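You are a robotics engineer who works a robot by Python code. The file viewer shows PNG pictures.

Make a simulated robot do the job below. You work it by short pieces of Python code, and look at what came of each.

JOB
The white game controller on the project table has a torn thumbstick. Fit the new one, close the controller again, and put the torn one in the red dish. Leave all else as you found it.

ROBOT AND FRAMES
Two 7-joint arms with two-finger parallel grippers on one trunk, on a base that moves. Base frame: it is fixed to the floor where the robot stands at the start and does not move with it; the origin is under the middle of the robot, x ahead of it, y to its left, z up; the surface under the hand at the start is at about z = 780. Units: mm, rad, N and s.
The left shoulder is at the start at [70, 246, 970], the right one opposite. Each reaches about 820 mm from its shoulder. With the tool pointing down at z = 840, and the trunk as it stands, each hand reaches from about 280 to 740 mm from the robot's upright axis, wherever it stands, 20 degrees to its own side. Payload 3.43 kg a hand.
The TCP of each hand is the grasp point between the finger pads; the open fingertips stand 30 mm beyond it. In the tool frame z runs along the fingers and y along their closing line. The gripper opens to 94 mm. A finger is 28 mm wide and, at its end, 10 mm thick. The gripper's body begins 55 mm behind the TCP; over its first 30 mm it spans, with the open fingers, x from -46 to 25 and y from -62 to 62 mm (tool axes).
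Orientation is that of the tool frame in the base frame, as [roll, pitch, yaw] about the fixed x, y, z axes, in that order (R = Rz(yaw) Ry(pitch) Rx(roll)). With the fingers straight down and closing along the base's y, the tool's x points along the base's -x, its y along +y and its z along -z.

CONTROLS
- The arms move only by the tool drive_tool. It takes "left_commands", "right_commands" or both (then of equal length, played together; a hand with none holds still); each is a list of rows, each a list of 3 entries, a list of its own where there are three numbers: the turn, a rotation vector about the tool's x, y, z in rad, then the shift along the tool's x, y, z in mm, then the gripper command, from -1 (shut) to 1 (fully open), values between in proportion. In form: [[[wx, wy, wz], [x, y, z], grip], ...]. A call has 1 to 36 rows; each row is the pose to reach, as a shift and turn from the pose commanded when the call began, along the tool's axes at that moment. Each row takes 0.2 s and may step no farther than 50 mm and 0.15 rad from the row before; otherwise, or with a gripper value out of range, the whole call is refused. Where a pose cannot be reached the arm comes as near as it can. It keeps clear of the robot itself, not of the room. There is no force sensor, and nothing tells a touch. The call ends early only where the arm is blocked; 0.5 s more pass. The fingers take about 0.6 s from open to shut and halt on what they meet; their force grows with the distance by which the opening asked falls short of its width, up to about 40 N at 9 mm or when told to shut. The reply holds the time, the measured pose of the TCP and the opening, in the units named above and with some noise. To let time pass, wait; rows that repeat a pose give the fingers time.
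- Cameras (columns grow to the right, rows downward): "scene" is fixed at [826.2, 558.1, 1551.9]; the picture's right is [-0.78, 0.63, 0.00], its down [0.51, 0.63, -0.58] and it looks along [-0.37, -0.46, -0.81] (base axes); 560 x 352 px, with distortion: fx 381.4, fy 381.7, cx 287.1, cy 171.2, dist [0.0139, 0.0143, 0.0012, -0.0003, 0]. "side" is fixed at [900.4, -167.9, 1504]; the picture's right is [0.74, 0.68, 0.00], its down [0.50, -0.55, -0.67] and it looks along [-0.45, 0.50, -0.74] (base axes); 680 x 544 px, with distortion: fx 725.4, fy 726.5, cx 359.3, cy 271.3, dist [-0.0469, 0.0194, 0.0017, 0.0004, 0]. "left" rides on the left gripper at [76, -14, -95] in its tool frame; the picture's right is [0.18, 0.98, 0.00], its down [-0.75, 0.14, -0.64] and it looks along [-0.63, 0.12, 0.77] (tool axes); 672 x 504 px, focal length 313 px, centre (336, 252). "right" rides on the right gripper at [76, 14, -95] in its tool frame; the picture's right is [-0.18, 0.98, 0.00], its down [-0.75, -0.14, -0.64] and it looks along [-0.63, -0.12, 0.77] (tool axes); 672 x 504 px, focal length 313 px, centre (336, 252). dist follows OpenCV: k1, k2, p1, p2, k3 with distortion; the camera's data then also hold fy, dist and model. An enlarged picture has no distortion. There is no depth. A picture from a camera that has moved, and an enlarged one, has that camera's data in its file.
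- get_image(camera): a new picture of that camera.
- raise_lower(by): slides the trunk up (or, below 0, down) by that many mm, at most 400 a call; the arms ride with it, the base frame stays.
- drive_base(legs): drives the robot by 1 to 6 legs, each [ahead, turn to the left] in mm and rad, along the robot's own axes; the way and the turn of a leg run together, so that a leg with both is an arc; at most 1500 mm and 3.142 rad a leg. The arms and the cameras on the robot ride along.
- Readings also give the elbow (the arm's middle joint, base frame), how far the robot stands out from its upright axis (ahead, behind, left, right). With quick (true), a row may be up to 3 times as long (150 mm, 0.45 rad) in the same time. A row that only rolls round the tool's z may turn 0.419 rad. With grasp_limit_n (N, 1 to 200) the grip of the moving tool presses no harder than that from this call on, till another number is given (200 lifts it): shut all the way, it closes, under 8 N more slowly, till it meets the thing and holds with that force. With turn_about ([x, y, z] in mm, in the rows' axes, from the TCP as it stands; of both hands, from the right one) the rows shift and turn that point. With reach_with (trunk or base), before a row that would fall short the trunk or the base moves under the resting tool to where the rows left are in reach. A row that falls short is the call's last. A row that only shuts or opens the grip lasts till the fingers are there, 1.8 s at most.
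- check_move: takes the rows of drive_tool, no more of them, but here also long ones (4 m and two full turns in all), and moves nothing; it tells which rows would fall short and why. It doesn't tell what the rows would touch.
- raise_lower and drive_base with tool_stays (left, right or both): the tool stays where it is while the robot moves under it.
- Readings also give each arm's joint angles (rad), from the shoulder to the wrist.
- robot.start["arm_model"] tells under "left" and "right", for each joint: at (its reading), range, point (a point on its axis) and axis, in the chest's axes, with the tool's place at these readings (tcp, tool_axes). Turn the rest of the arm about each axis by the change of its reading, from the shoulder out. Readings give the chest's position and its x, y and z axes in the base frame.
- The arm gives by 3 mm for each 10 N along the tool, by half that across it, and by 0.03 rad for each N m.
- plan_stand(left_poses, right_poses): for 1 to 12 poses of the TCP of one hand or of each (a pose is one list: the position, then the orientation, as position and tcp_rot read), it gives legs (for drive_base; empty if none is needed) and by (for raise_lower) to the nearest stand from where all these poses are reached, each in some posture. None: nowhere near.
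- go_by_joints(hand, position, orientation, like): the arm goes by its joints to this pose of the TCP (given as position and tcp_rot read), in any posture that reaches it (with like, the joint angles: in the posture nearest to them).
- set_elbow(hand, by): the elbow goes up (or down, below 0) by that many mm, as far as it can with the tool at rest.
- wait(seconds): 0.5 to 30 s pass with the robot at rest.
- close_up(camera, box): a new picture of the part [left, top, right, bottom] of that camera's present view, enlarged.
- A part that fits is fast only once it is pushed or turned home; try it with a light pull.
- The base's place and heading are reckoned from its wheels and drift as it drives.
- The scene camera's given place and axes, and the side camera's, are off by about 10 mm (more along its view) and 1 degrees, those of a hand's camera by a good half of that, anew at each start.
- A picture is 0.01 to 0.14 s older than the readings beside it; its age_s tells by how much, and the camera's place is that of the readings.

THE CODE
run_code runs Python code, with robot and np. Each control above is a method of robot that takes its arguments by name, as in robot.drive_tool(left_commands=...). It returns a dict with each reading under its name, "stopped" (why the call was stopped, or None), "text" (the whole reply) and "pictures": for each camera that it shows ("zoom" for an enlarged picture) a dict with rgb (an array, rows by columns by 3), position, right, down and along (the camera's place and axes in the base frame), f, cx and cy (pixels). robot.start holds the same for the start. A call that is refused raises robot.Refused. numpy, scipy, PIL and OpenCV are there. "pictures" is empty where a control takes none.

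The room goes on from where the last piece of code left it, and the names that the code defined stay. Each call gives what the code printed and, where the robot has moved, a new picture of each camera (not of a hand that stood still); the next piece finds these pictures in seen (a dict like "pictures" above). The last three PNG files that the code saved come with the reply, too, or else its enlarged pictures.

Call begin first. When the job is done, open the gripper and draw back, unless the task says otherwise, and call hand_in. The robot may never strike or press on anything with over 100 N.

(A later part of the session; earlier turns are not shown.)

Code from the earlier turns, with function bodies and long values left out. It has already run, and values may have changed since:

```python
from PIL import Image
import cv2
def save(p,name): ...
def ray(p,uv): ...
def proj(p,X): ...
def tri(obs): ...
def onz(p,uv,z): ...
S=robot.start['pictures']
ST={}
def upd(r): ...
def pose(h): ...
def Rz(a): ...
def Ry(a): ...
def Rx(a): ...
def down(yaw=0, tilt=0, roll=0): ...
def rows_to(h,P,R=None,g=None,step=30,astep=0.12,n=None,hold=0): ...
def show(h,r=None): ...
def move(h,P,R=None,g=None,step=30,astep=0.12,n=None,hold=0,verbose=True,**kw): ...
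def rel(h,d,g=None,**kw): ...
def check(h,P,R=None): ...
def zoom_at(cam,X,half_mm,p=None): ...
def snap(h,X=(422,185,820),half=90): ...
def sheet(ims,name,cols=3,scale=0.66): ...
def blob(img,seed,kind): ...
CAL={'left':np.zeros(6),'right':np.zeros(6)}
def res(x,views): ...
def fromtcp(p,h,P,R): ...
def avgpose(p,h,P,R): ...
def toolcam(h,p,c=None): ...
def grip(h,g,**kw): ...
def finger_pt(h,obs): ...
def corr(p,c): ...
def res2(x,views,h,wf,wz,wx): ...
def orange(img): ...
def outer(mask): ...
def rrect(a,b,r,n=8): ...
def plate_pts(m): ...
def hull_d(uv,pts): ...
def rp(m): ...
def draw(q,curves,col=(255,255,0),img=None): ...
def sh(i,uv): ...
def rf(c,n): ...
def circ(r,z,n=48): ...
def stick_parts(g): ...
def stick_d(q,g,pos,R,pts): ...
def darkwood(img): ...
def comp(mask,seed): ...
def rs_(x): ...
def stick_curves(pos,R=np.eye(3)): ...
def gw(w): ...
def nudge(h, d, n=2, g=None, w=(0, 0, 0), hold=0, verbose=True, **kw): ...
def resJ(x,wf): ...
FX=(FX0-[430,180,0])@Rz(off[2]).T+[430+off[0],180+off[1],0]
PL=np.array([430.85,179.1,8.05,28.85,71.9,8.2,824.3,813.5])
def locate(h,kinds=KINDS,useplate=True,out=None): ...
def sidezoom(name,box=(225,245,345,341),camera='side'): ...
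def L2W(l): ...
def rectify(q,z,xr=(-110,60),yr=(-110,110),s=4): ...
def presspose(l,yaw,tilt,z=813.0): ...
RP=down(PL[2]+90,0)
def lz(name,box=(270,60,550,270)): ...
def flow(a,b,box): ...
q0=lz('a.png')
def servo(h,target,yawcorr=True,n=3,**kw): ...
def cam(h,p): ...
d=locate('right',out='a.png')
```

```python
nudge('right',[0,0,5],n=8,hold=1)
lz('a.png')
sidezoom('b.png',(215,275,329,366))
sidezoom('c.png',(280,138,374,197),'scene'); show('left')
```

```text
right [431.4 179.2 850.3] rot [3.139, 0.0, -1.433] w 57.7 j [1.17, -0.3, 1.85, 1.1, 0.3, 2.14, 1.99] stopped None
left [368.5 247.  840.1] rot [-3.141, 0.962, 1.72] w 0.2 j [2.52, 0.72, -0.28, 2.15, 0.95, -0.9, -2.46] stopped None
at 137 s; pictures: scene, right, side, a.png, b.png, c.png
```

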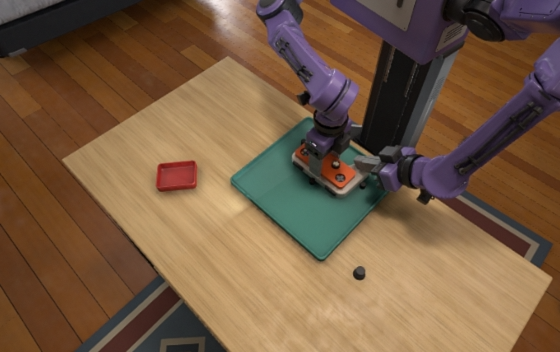

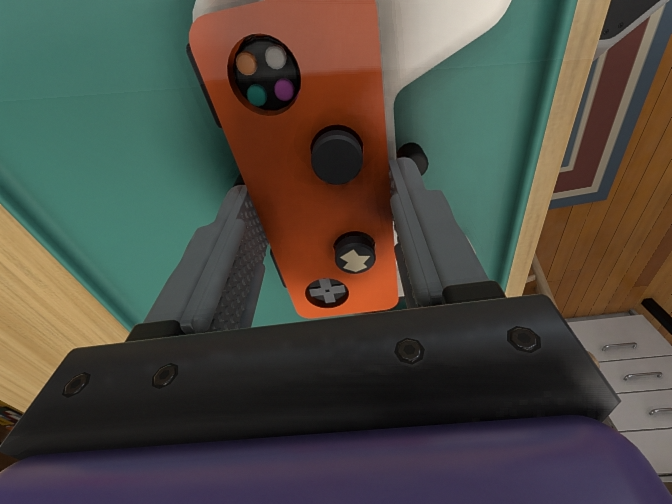

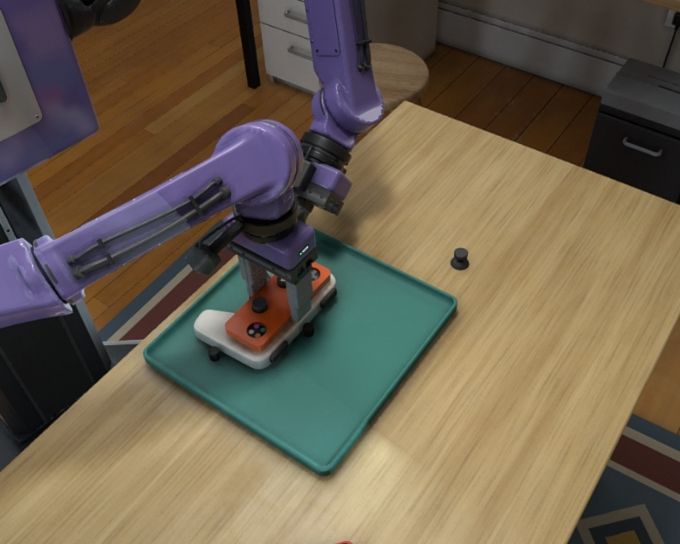

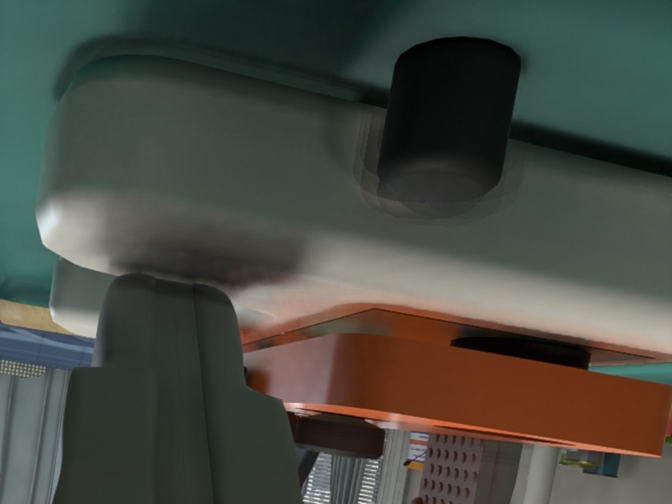

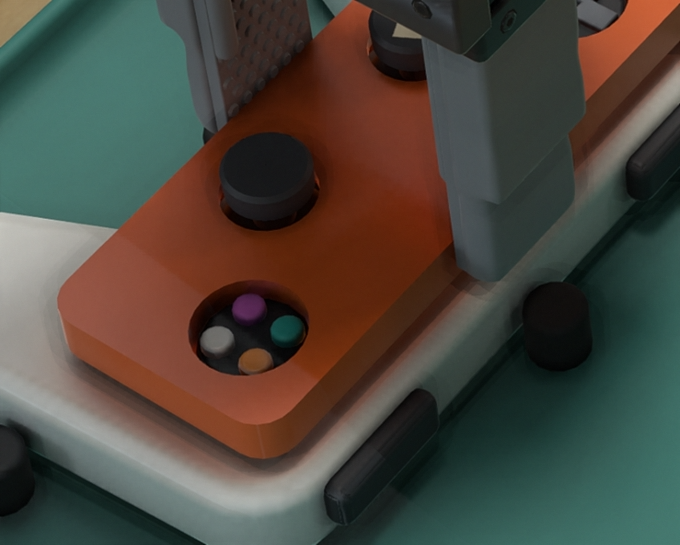

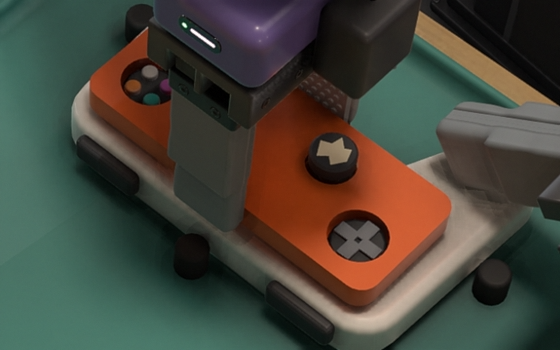

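```python
LIFT=[]
def rec():
    LIFT.append(dict(P=pose('right'),z=robot.close_up(camera='right',box=[140,20,532,314])['pictures']['zoom'],s=sidezoom('b.png',(215,265,329,356)),c=sidezoom('c.png',(280,133,374,192),'scene'),l=lz('a.png')))
rec()
for dz in [6,7,7]:
    nudge('right',[0,0,dz],n=6,hold=1); rec()
```

```text
right [431.9 178.7 855.8] rot [3.139, 0.0, -1.433] w 57.7 j [1.19, -0.3, 1.86, 1.1, 0.31, 2.16, 1.98] stopped None
right [431.6 178.3 861.8] rot [3.139, 0.0, -1.433] w 57.7 j [1.2, -0.3, 1.86, 1.1, 0.31, 2.17, 1.98] stopped None
right [431.3 178.3 869.1] rot [3.139, 0.0, -1.433] w 57.7 j [1.22, -0.3, 1.86, 1.11, 0.32, 2.18, 1.98] stopped None
at 141 s; pictures: scene, right, side, b.png, c.png, a.png
```

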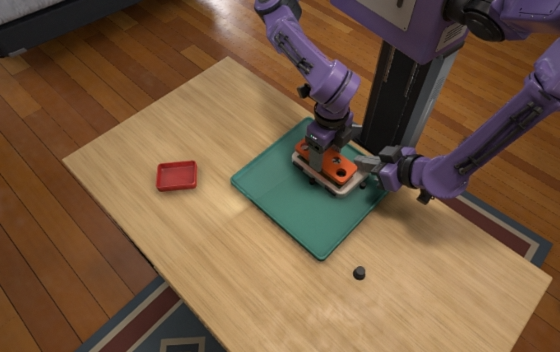

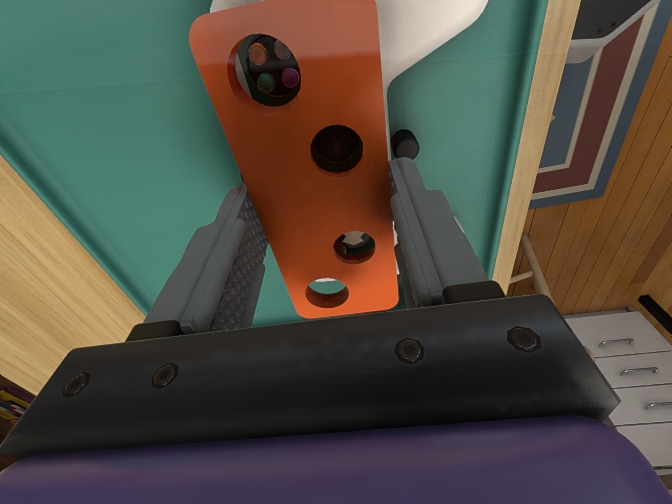

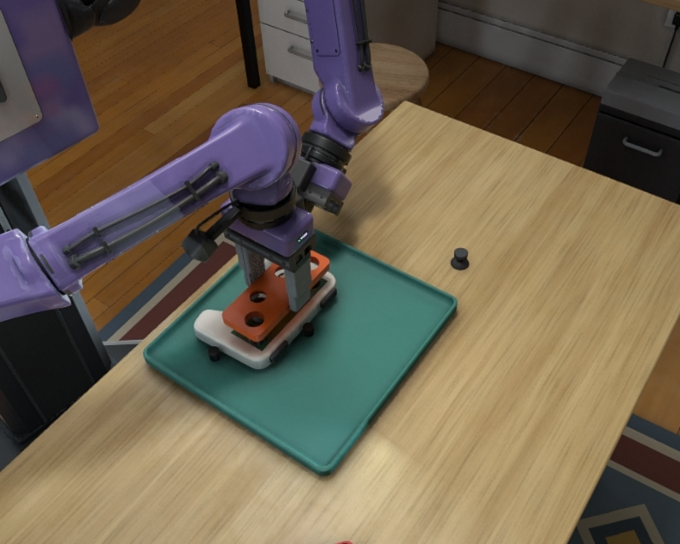

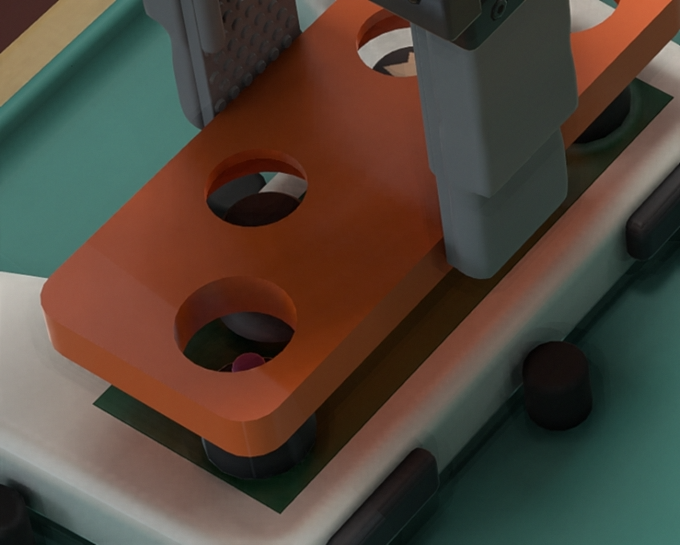

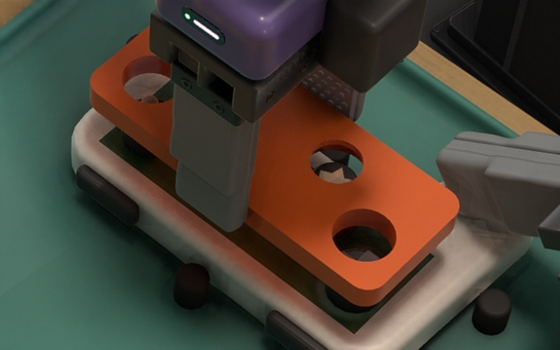

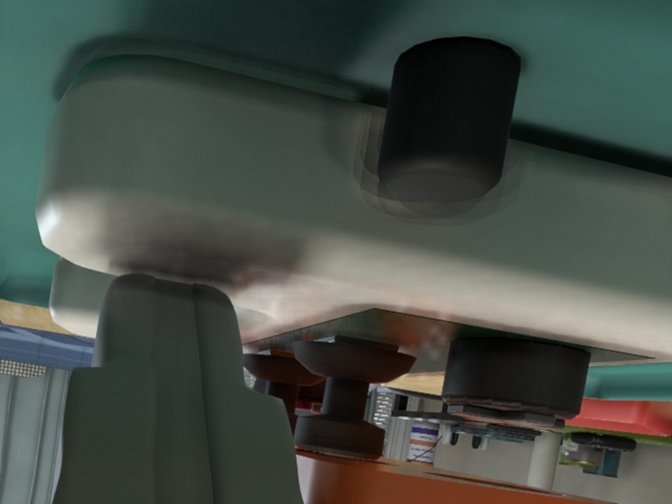

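```python
nudge('right',[0,0,15],n=4,hold=1); rec()
def W2L(w): return (np.asarray(w,float)-[PL[0],PL[1],0])@Rz(PL[2])
qs=corr(S['side'],CAL['side'])
print('tray corners',W2L(onz(qs,(458,300),790)),W2L(onz(qs,(326,470),790)),W2L(onz(qs,(144,352),790)))
q=LIFT[-1]['l']
o,d_=ray(q,(455,37)); ol=W2L(o); dl=d_@Rz(PL[2])
for y in [92,94,96]: print(ol+dl*(y-ol[1])/dl[1])
o,d_=ray(q,(440,200)); ol=W2L(o); dl=d_@Rz(PL[2])
for y in [82,84]: print(ol+dl*(y-ol[1])/dl[1])
PD=L2W([110,-10,0]); print(PD)
check('right',PD+[0,0,885],RP);check('right',PD+[0,0,815],RP)
```

```text
right [432.3 179.1 885.1] rot [3.139, 0.0, -1.433] w 57.7 j [1.25, -0.3, 1.87, 1.11, 0.33, 2.21, 1.97] stopped None
tray corners [173.66 145.76 790.  ] [ 171.94 -139.01  790.  ] [-104.9  -137.52  790.  ]
[-27.17  92.   783.84]
[-28.08  94.   784.96]
[-28.98  96.   786.08]
[-20.87  82.   799.18]
[-21.81  84.   799.87]
[541.17 184.6    0.  ]
right [541. 185. 885.] right hand would fall short: row 2, 3 (row 2: the arm would meet the robot's body; short by 24.0 mm and 0.0 rad; no clear posture reaches the last pose from here; it does with the base 100.0 mm ahead and 0.0 to the left; it does with the tool turned by [0.07, -0.524, 0.0] rad about the base axes; with reach_with the robot looks for a place from which the rows are in reach)
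right [541. 185. 815.] right hand would fall short: row 2, 3 (row 2: the arm would meet the robot's body; short by 32.0 mm and 0.0 rad; no clear posture reaches the last pose from here; it does with the base 100.0 mm ahead and 0.0 to the left; it does with the tool turned by [0.07, -0.524, 0.0] rad about the base axes; with reach_with the robot looks for a place from which the rows are in reach)
at 143 s; pictures: scene, right, side, b.png, c.png, a.png
```

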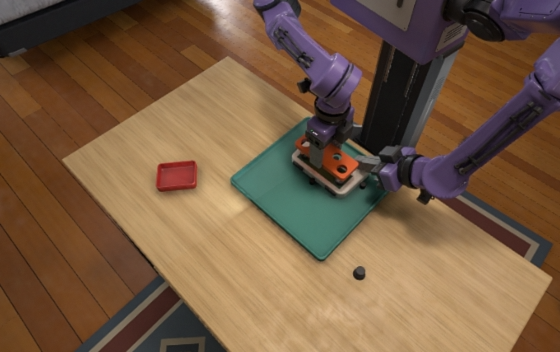

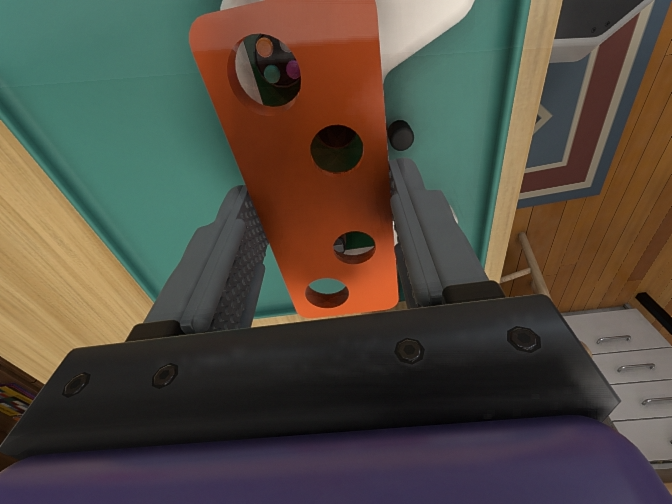

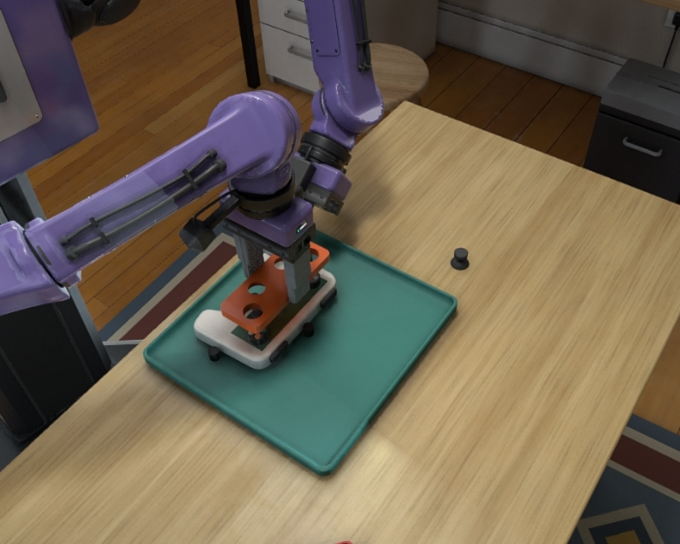

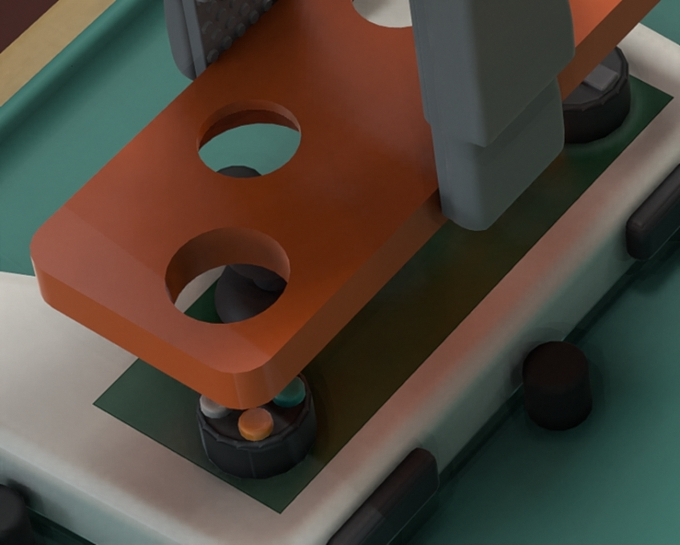

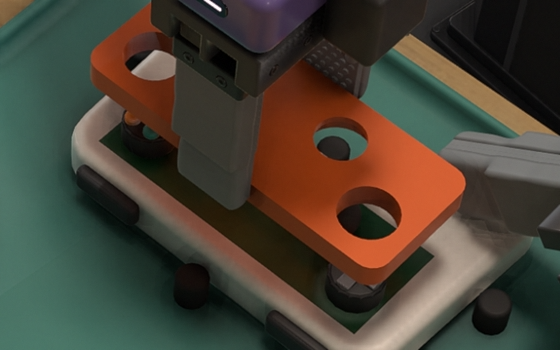

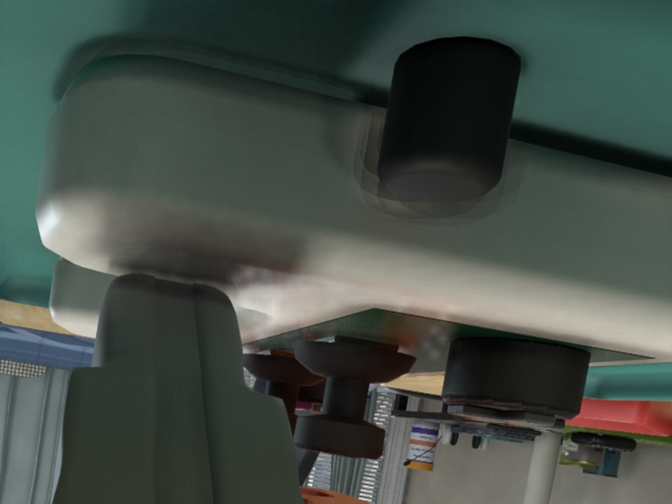

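```python
print(ST['right_elbow'])
PD=np.array([460,-60,0.])
t=check('right',PD+[0,0,890],RP); check('right',PD+[0,0,812],RP)
if 'every' in t:
    move('right',PD+[0,0,890],RP,step=25)
    if 'every' in check('right',PD+[0,0,822],RP): move('right',PD+[0,0,822],RP,step=15)
print(ST['right_elbow'])
sidezoom('b.png',(225,255,339,346))
sidezoom('c.png',(285,133,379,192),'scene')
```

```text
[325.6, -132.8, 1022.1]
right [460. -60. 890.] every row is in reach
right [460. -60. 812.] every row is in reach
right [460.  -58.9 889.8] rot [3.139, 0.0, -1.433] w 57.7 j [1.18, 0.48, 1.95, 1.8, 0.42, 2.31, 1.8] stopped None
right [460. -60. 822.] every row is in reach
right [461.  -61.6 823.4] rot [-3.133, 0.0, -1.425] w 57.7 j [1.04, 0.48, 1.92, 1.77, 0.37, 2.15, 1.84] stopped None
[306.8, -355.7, 967.5]
at 147 s; pictures: scene, right, side, b.png, c.png
```

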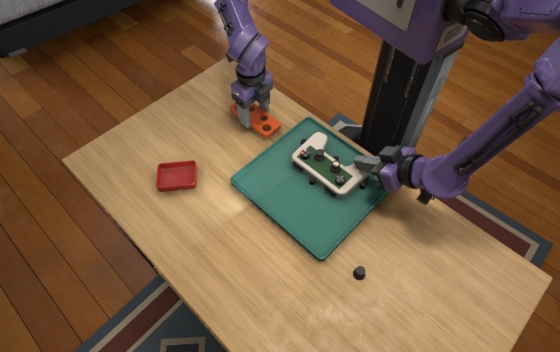

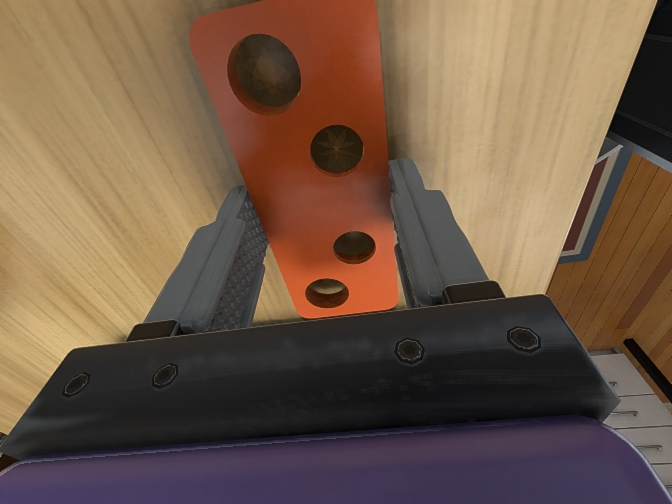

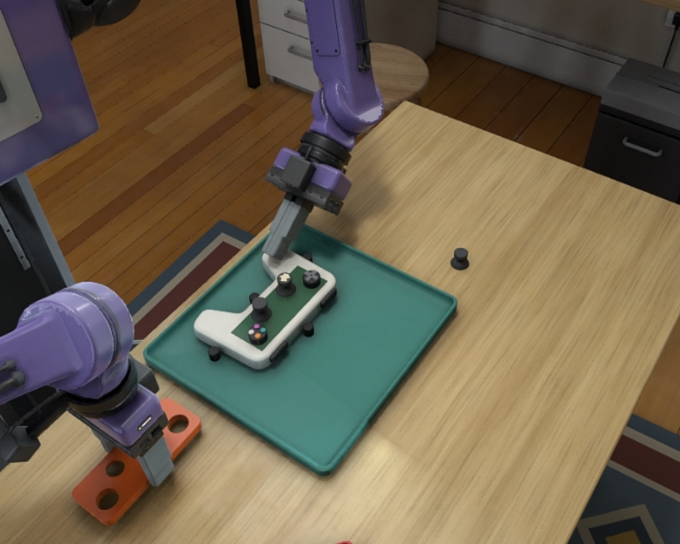

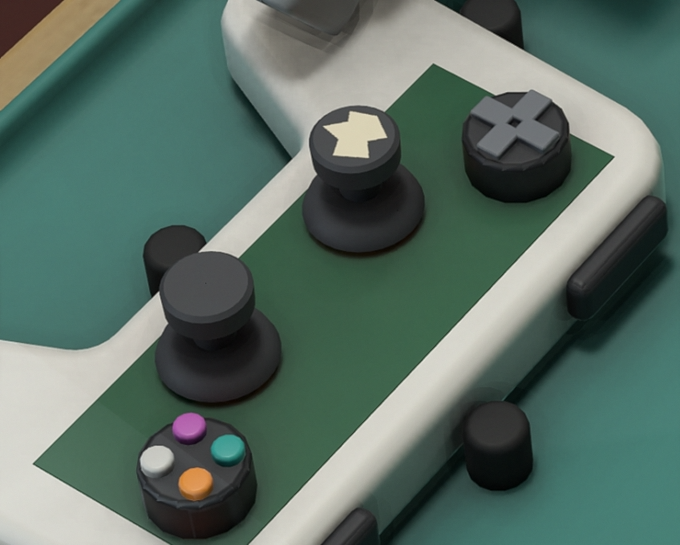

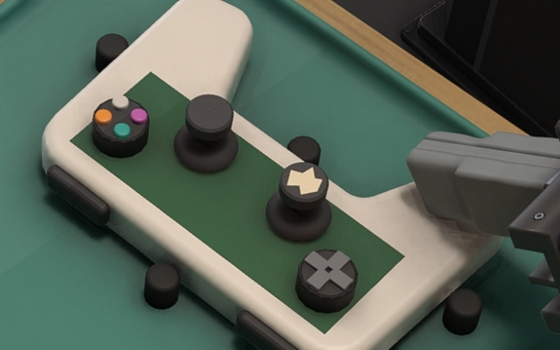

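```python
SEAT_S=sidezoom('b.png',(225,255,339,346)); SEAT_C=sidezoom('c.png',(285,133,379,192),'scene'); SEAT_L=lz('d.png',(340,170,480,275))
a0=sidezoom('a.png',(65,440,195,544))
nudge('right',[0,0,-8],n=4,hold=1); a1=sidezoom('a.png',(65,440,195,544)); print(flow(a0,a1,(60,250,300,430)))
for i in range(3):
    nudge('right',[0,0,-1.5],n=2,hold=1); a1=sidezoom('a.png',(65,440,195,544)); print(flow(a0,a1,(60,250,300,430)))
```

```text
right [460.8 -61.1 814.2] rot [-3.133, 0.0, -1.425] w 57.7 j [1.02, 0.48, 1.92, 1.76, 0.36, 2.13, 1.85] stopped None
(array([12.31, 17.77]), 0.93)
right [460.1 -62.2 813.6] rot [-3.133, 0.0, -1.423] w 57.7 j [1.02, 0.48, 1.92, 1.76, 0.36, 2.13, 1.85] stopped None
(array([12.51, 17.8 ]), 0.91)
right [460.2 -61.8 813.5] rot [-3.135, 0.0, -1.423] w 57.7 j [1.02, 0.48, 1.92, 1.76, 0.36, 2.13, 1.84] stopped None
(array([14.26, 16.66]), 0.9)
right [460.3 -61.7 813.5] rot [-3.138, 0.002, -1.423] w 57.7 j [1.02, 0.48, 1.92, 1.76, 0.36, 2.13, 1.84] stopped None
(array([14.76, 16.49]), 0.9)
at 151 s; pictures: scene, right, side, c.png, d.png, a.png
```

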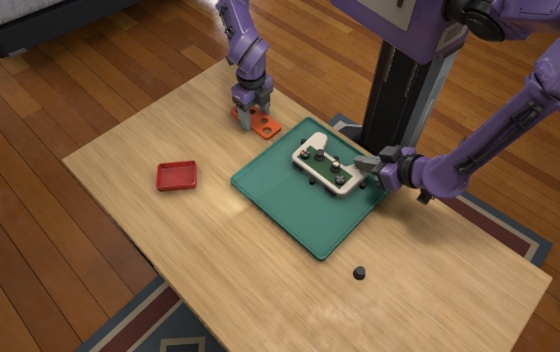

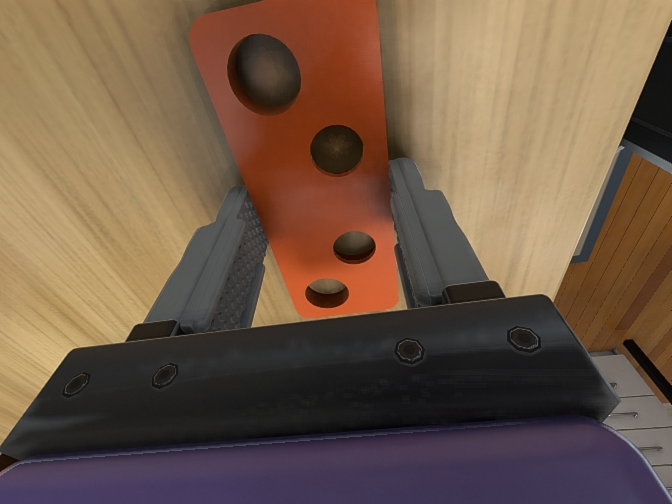

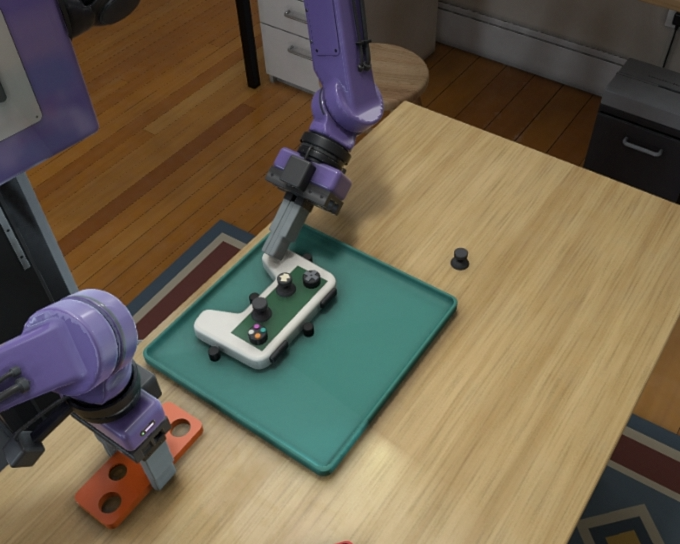

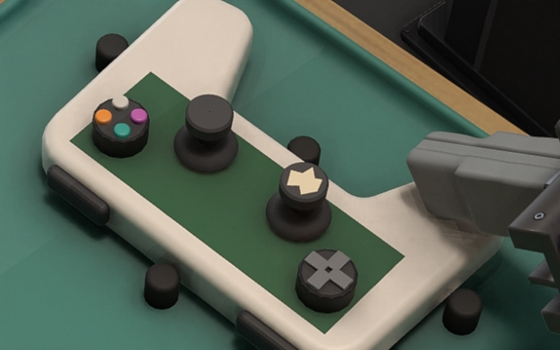

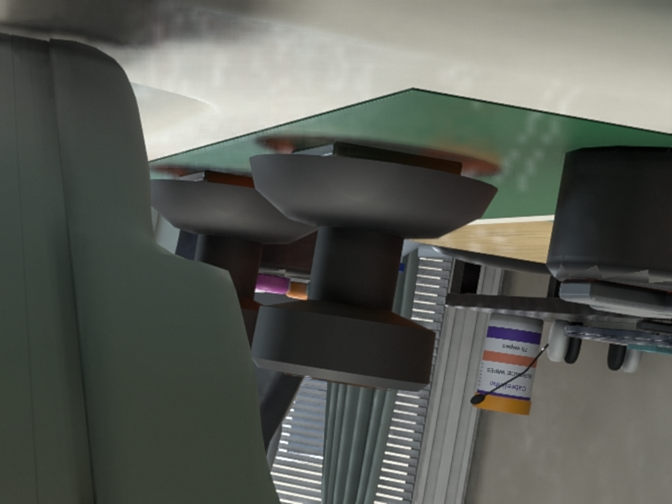

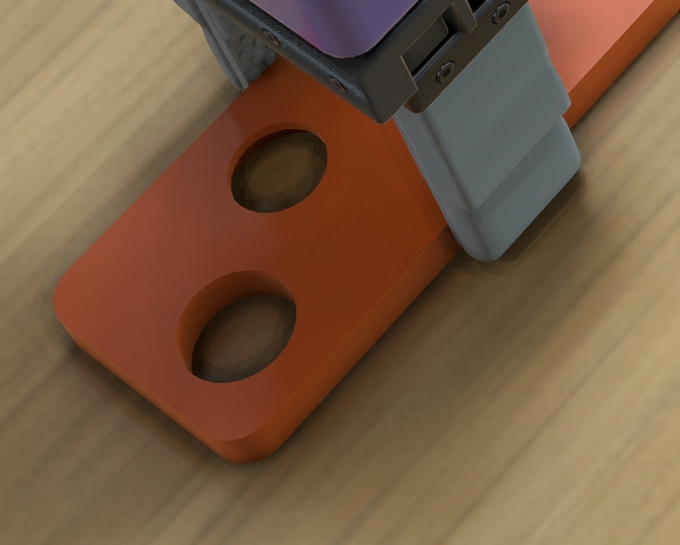

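```python
nudge('right',[0,0,3.5],n=2,hold=1)
grip('right',gw(62)); grip('right',gw(76))
PDROP=pose('right')
nudge('right',[0,0,85],n=4)
TORN=L2W([-10,25,0])+[0.8,-0.3,0]; print(TORN,FX[0])
if 'every' in check('right',TORN+[0,0,895],RP):
    move('right',TORN+[0,0,895],RP,g=gw(40),step=25)
check('right',TORN+[0,0,857],RP)
z=cam('right',zoom_at('right',TORN+[0,0,825],60)); save(z,'a.png'); ZT1=z
```

```text
right [460.6 -62.  813.5] rot [-3.133, -0.002, -1.422] w 57.7 j [1.02, 0.48, 1.92, 1.76, 0.36, 2.13, 1.84] stopped None
right [458.7 -61.1 813.6] rot [-3.132, -0.002, -1.422] w 61.6 j [1.02, 0.48, 1.92, 1.76, 0.36, 2.13, 1.85] stopped None
right [462.  -62.2 813. ] rot [-3.132, -0.002, -1.422] w 75.6 j [1.02, 0.48, 1.92, 1.76, 0.36, 2.13, 1.84] stopped None
right [460.  -60.8 898.8] rot [-3.131, 0.003, -1.424] w 75.6 j [1.2, 0.49, 1.94, 1.81, 0.44, 2.3, 1.8] stopped None
[418.25 202.15   0.  ] [417.82 201.9  836.19]
right [418. 202. 895.] every row is in reach
right [420.2 201.1 894.5] rot [3.134, -0.005, -1.433] w 39.6 j [1.27, -0.38, 1.87, 1.04, 0.33, 2.22, 1.97] stopped None
right [418. 202. 857.] every row is in reach
at 157 s; pictures: scene, right, side, a.png
```

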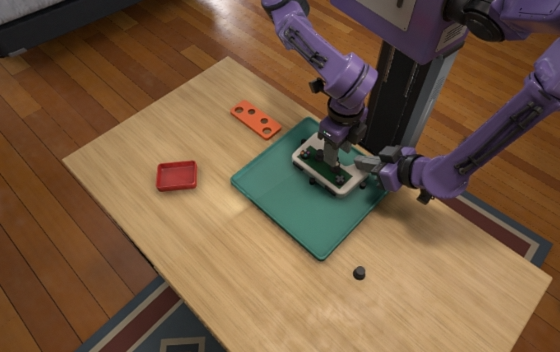

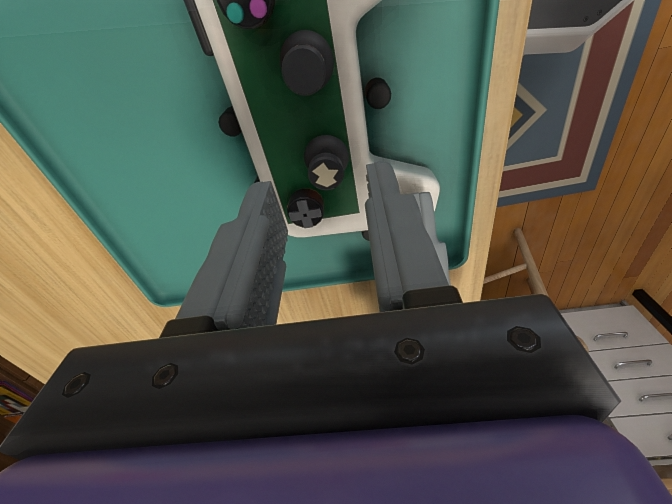

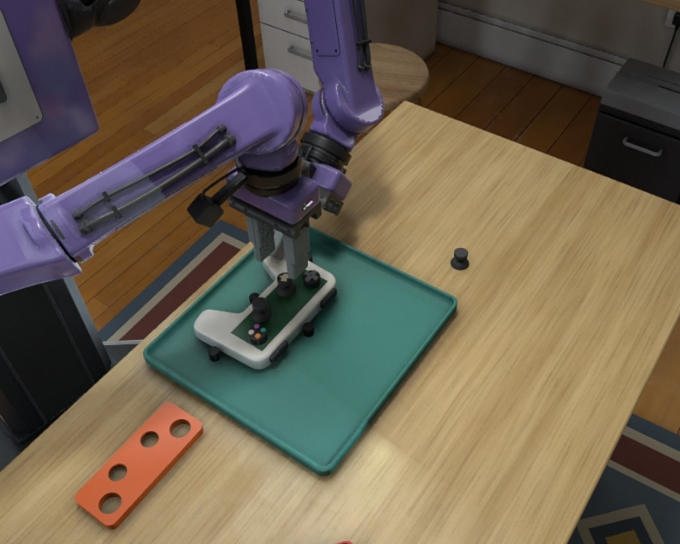

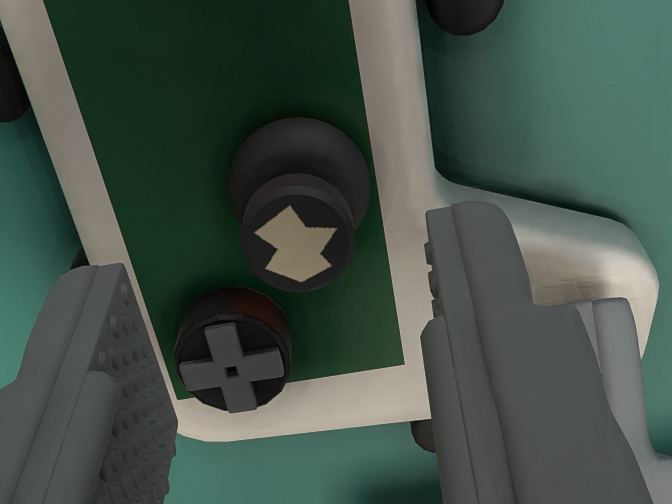

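```python
grip('right',gw(32))
tl=TORN-[0.8,-0.3,0]-[PL[0],PL[1],0]
kw=dict(kinds=['torn','dpad','mag','teal'],useplate=False)
servo('right',[tl[0],tl[1],872],**kw)
servo('right',[tl[0],tl[1],856.5],**kw)
d=locate('right',**kw); print(tl)
z=cam('right',zoom_at('right',TORN+[0,0,825],40)); Image.fromarray(draw(z,stick_curves(TORN-[0.8,-0.3,0]+d[:3]+[0,0,814]))).save('a.png')
sidezoom('c.png',(295,133,389,192),'scene'); lz('d.png',(320,160,520,310))
```

```text
right [419.5 202.3 894.7] rot [3.134, -0.005, -1.433] w 31.4 j [1.27, -0.38, 1.87, 1.03, 0.33, 2.22, 1.97] stopped None
controller offset as seen [ 1.27  0.89 -0.    0.41] res [ 0. -0. -0.  0.] [('torn', 1254), ('dpad', 88)] TCP rel. plate centre [-12.62  22.31 894.7 ]
corr [ -0.78   1.04 -22.7 ] 0.5608852147765191
right [418.9 203.4 870.8] rot [3.133, -0.004, -1.424] w 31.4 j [1.24, -0.38, 1.84, 1.02, 0.36, 2.15, 2.0] stopped None
controller offset as seen [ 1.07  0.15 -0.08  0.52] res [ 0.01 -0.04 -0.01  0.04] [('torn', 1156), ('dpad', 110)] TCP rel. plate centre [-13.02  24.15 870.88]
corr [ -0.38  -0.8  -14.38] 0.16211592777574424
right [418.4 202.4 856.3] rot [3.136, -0.007, -1.423] w 31.4 j [1.21, -0.38, 1.83, 1.02, 0.35, 2.13, 2.01] stopped None
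controller offset as seen [ 1.24  0.01 -1.04  0.19] res [ 0.08  0.1  -0.03 -0.03 -0.05 -0.04] [('torn', 1116), ('dpad', 132), ('teal', 1309)] TCP rel. plate centre [-13.69  23.29 857.34]
[-13.4   23.35   0.  ]
at 160 s; pictures: scene, right, side, a.png, c.png, d.png
```

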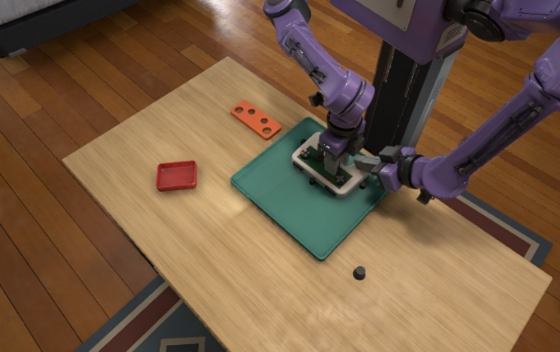

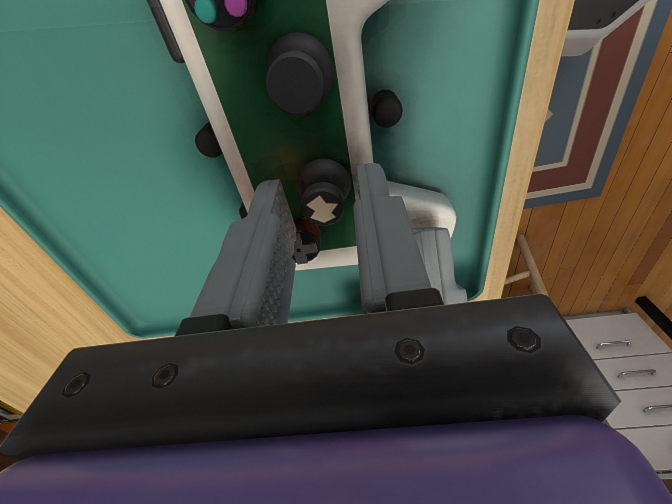

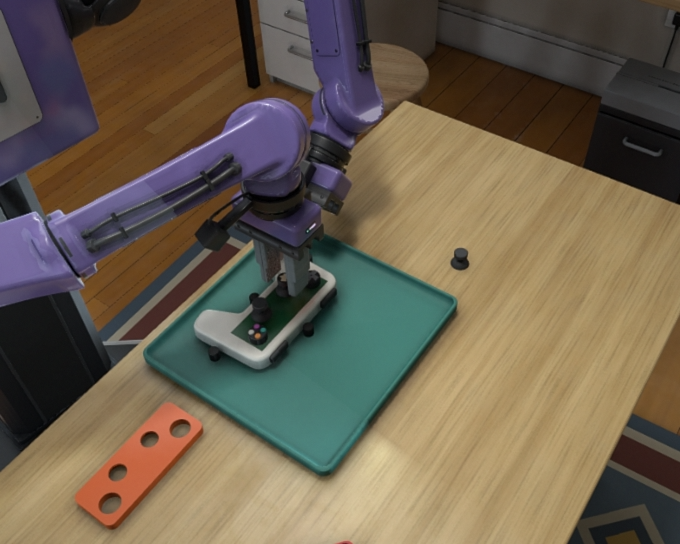

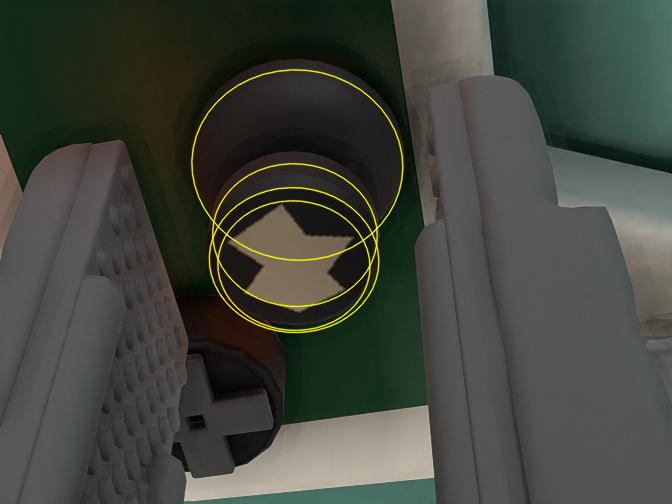

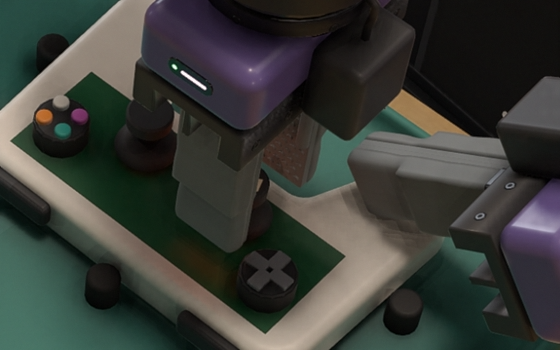

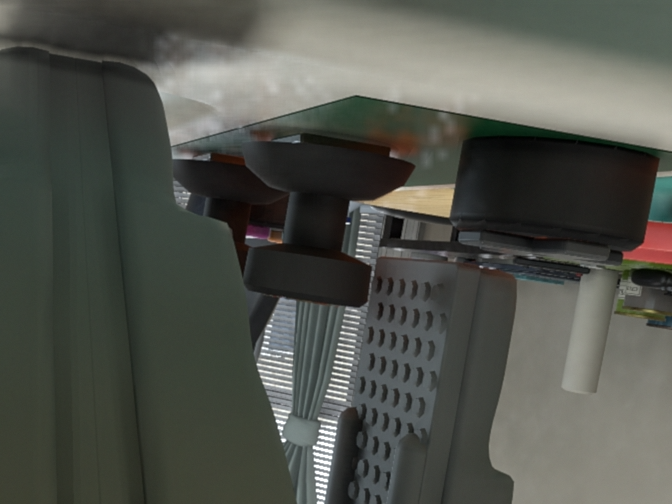

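```python
nudge('right',[0.3,-0.8,-1.5],n=1,hold=1)
grip('right',gw(24))
grip('right',-1,grasp_limit_n=30)
PT=pose('right')
lz('a.png',(320,160,520,310))
nudge('right',[0,0,5],n=8,hold=1)
lz('b.png',(320,160,520,310))
sidezoom('c.png',(285,133,379,192),'scene')
```

```text
right [419.2 201.5 855.5] rot [3.136, -0.007, -1.423] w 31.4 j [1.21, -0.38, 1.83, 1.02, 0.35, 2.12, 2.01] stopped None
right [420.4 201.4 855.1] rot [3.136, -0.007, -1.423] w 23.4 j [1.21, -0.38, 1.83, 1.02, 0.35, 2.12, 2.01] stopped None
right [419.9 201.4 855.5] rot [3.138, -0.005, -1.423] w 17.6 j [1.21, -0.38, 1.83, 1.02, 0.35, 2.12, 2.01] stopped None
right [419.3 201.9 856.5] rot [3.139, -0.004, -1.423] w 17.6 j [1.21, -0.38, 1.83, 1.03, 0.35, 2.13, 2.01] stopped None
at 164 s; pictures: scene, right, side, a.png, b.png, c.png
```

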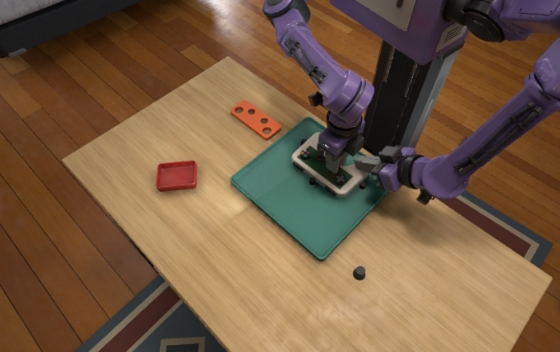

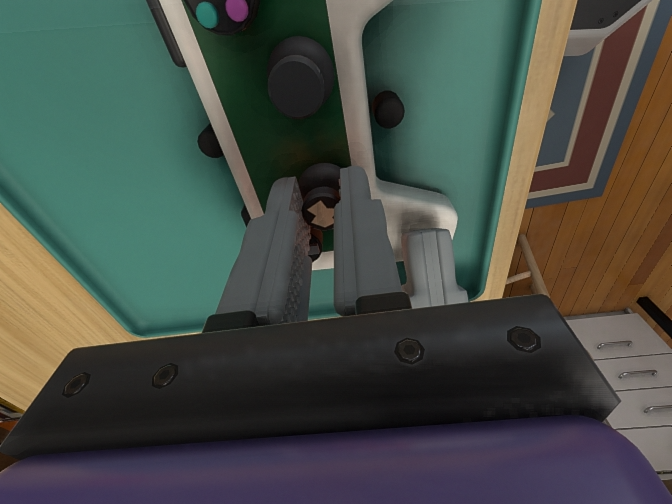

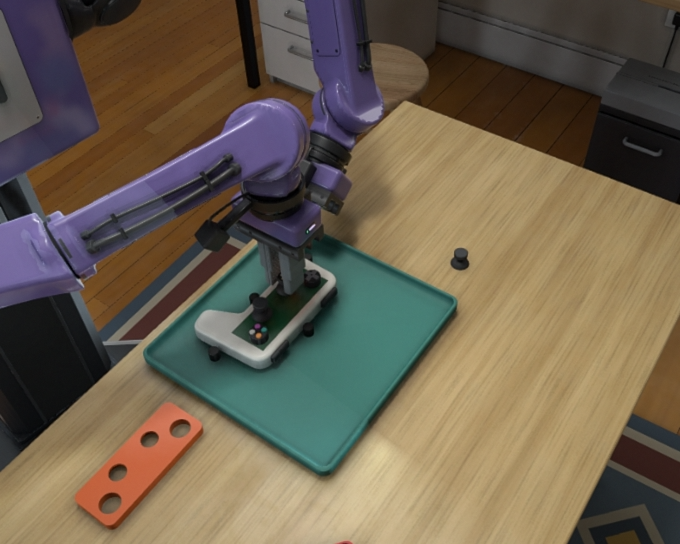

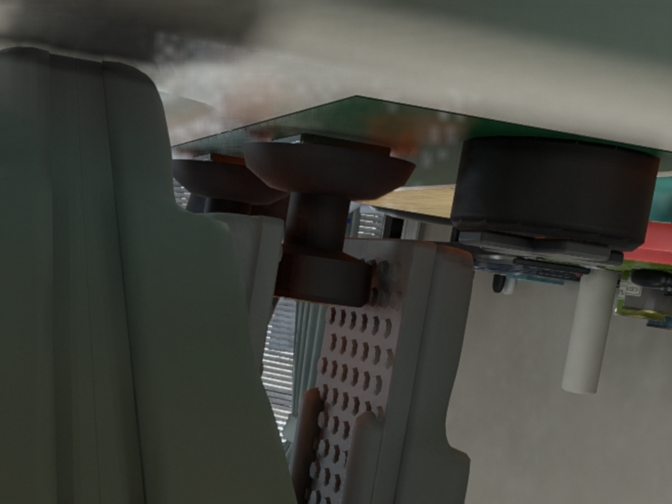

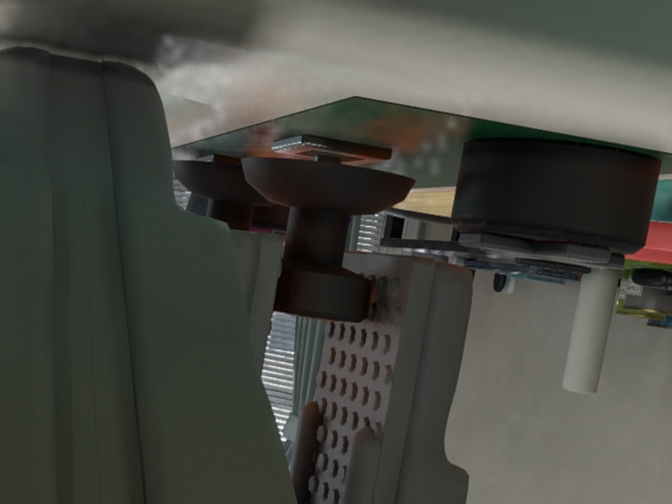

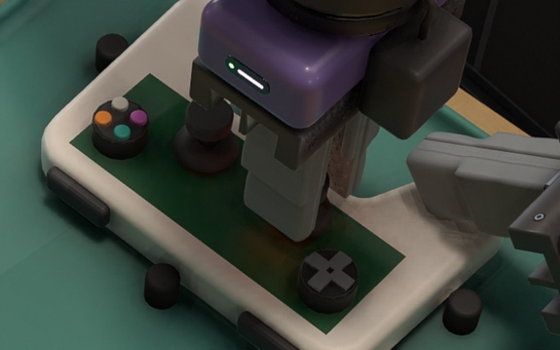

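```python
nudge('right',[0,0,4],n=8,hold=1)
lz('a.png',(320,160,520,310))
nudge('right',[0,0,5],n=8,hold=1)
lz('b.png',(320,160,520,310))
sidezoom('c.png',(285,133,379,192),'scene')
```

```text
right [420.9 201.7 864.8] rot [3.137, -0.005, -1.423] w 17.6 j [1.23, -0.38, 1.83, 1.02, 0.35, 2.14, 2.0] stopped None
right [420.  201.2 868.5] rot [3.137, -0.004, -1.423] w 17.6 j [1.24, -0.38, 1.83, 1.03, 0.36, 2.15, 2.0] stopped None
at 168 s; pictures: scene, right, side, a.png, b.png, c.png
```

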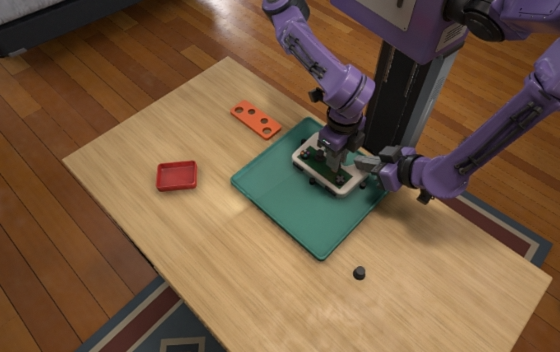

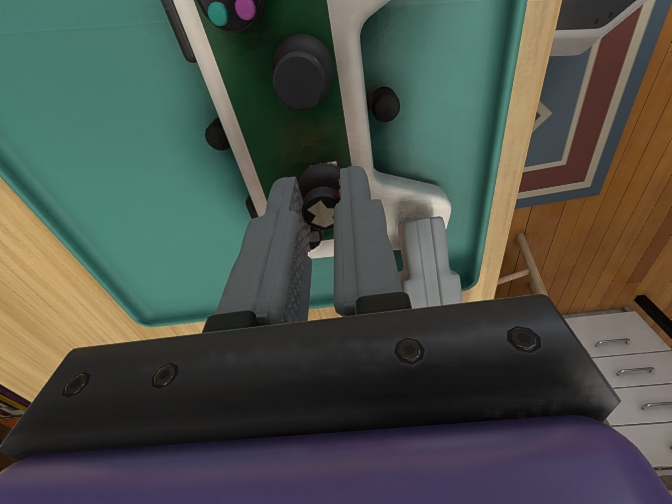

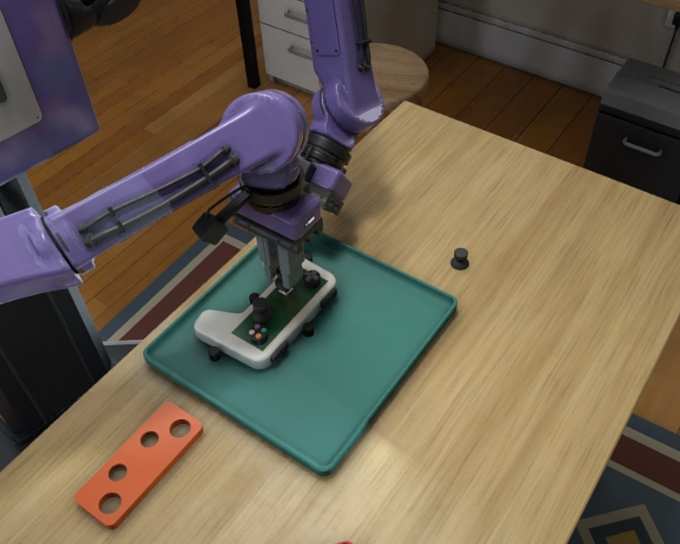

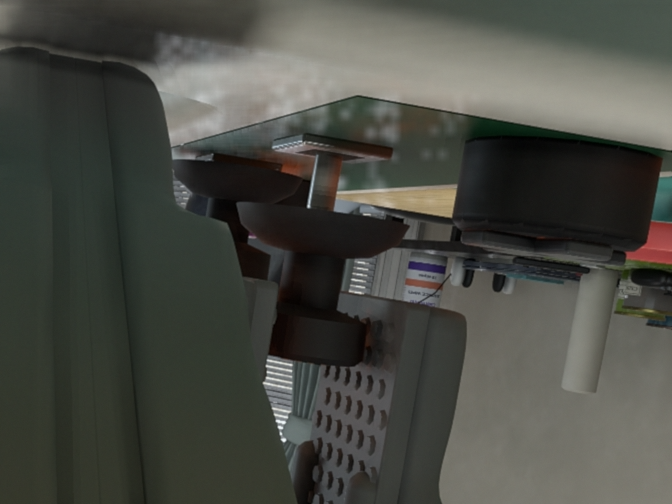

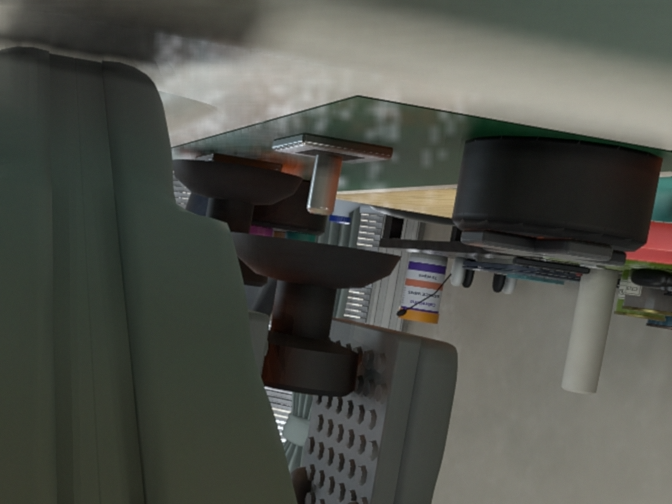

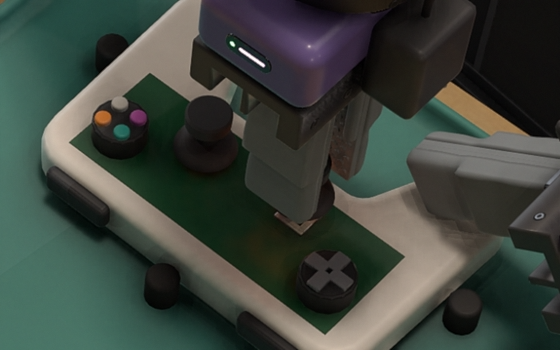

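```python
nudge('right',[0,0,30],n=4)
TP=np.array([575,-90,0.])
t=check('right',TP+[0,0,895],RP); t2=check('right',TP+[0,0,822],RP)
if 'every' in t:
    move('right',TP+[0,0,895],RP,step=25)
    if 'every' in check('right',TP+[0,0,830],RP): move('right',TP+[0,0,830],RP,step=15)
POST_L=lz('a.png',(340,170,480,275))
POST_S=sidezoom('b.png',(225,255,339,346))
POST_C=sidezoom('c.png',(285,133,379,192),'scene')
```

```text
right [419.4 202.2 899.5] rot [3.137, -0.004, -1.423] w 17.6 j [1.3, -0.38, 1.85, 1.04, 0.38, 2.2, 1.99] stopped None
right [575. -90. 895.] every row is in reach
right [575. -90. 822.] every row is in reach
right [576.2 -90.4 894.5] rot [3.141, -0.001, -1.431] w 17.6 j [1.33, 0.37, 1.89, 1.3, 0.54, 2.15, 1.55] stopped None
right [575. -90. 830.] every row is in reach
right [576.1 -90.1 829.3] rot [3.139, -0.001, -1.431] w 17.6 j [1.21, 0.35, 1.89, 1.26, 0.52, 2.02, 1.6] stopped None
at 174 s; pictures: scene, right, side, a.png, b.png, c.png
```

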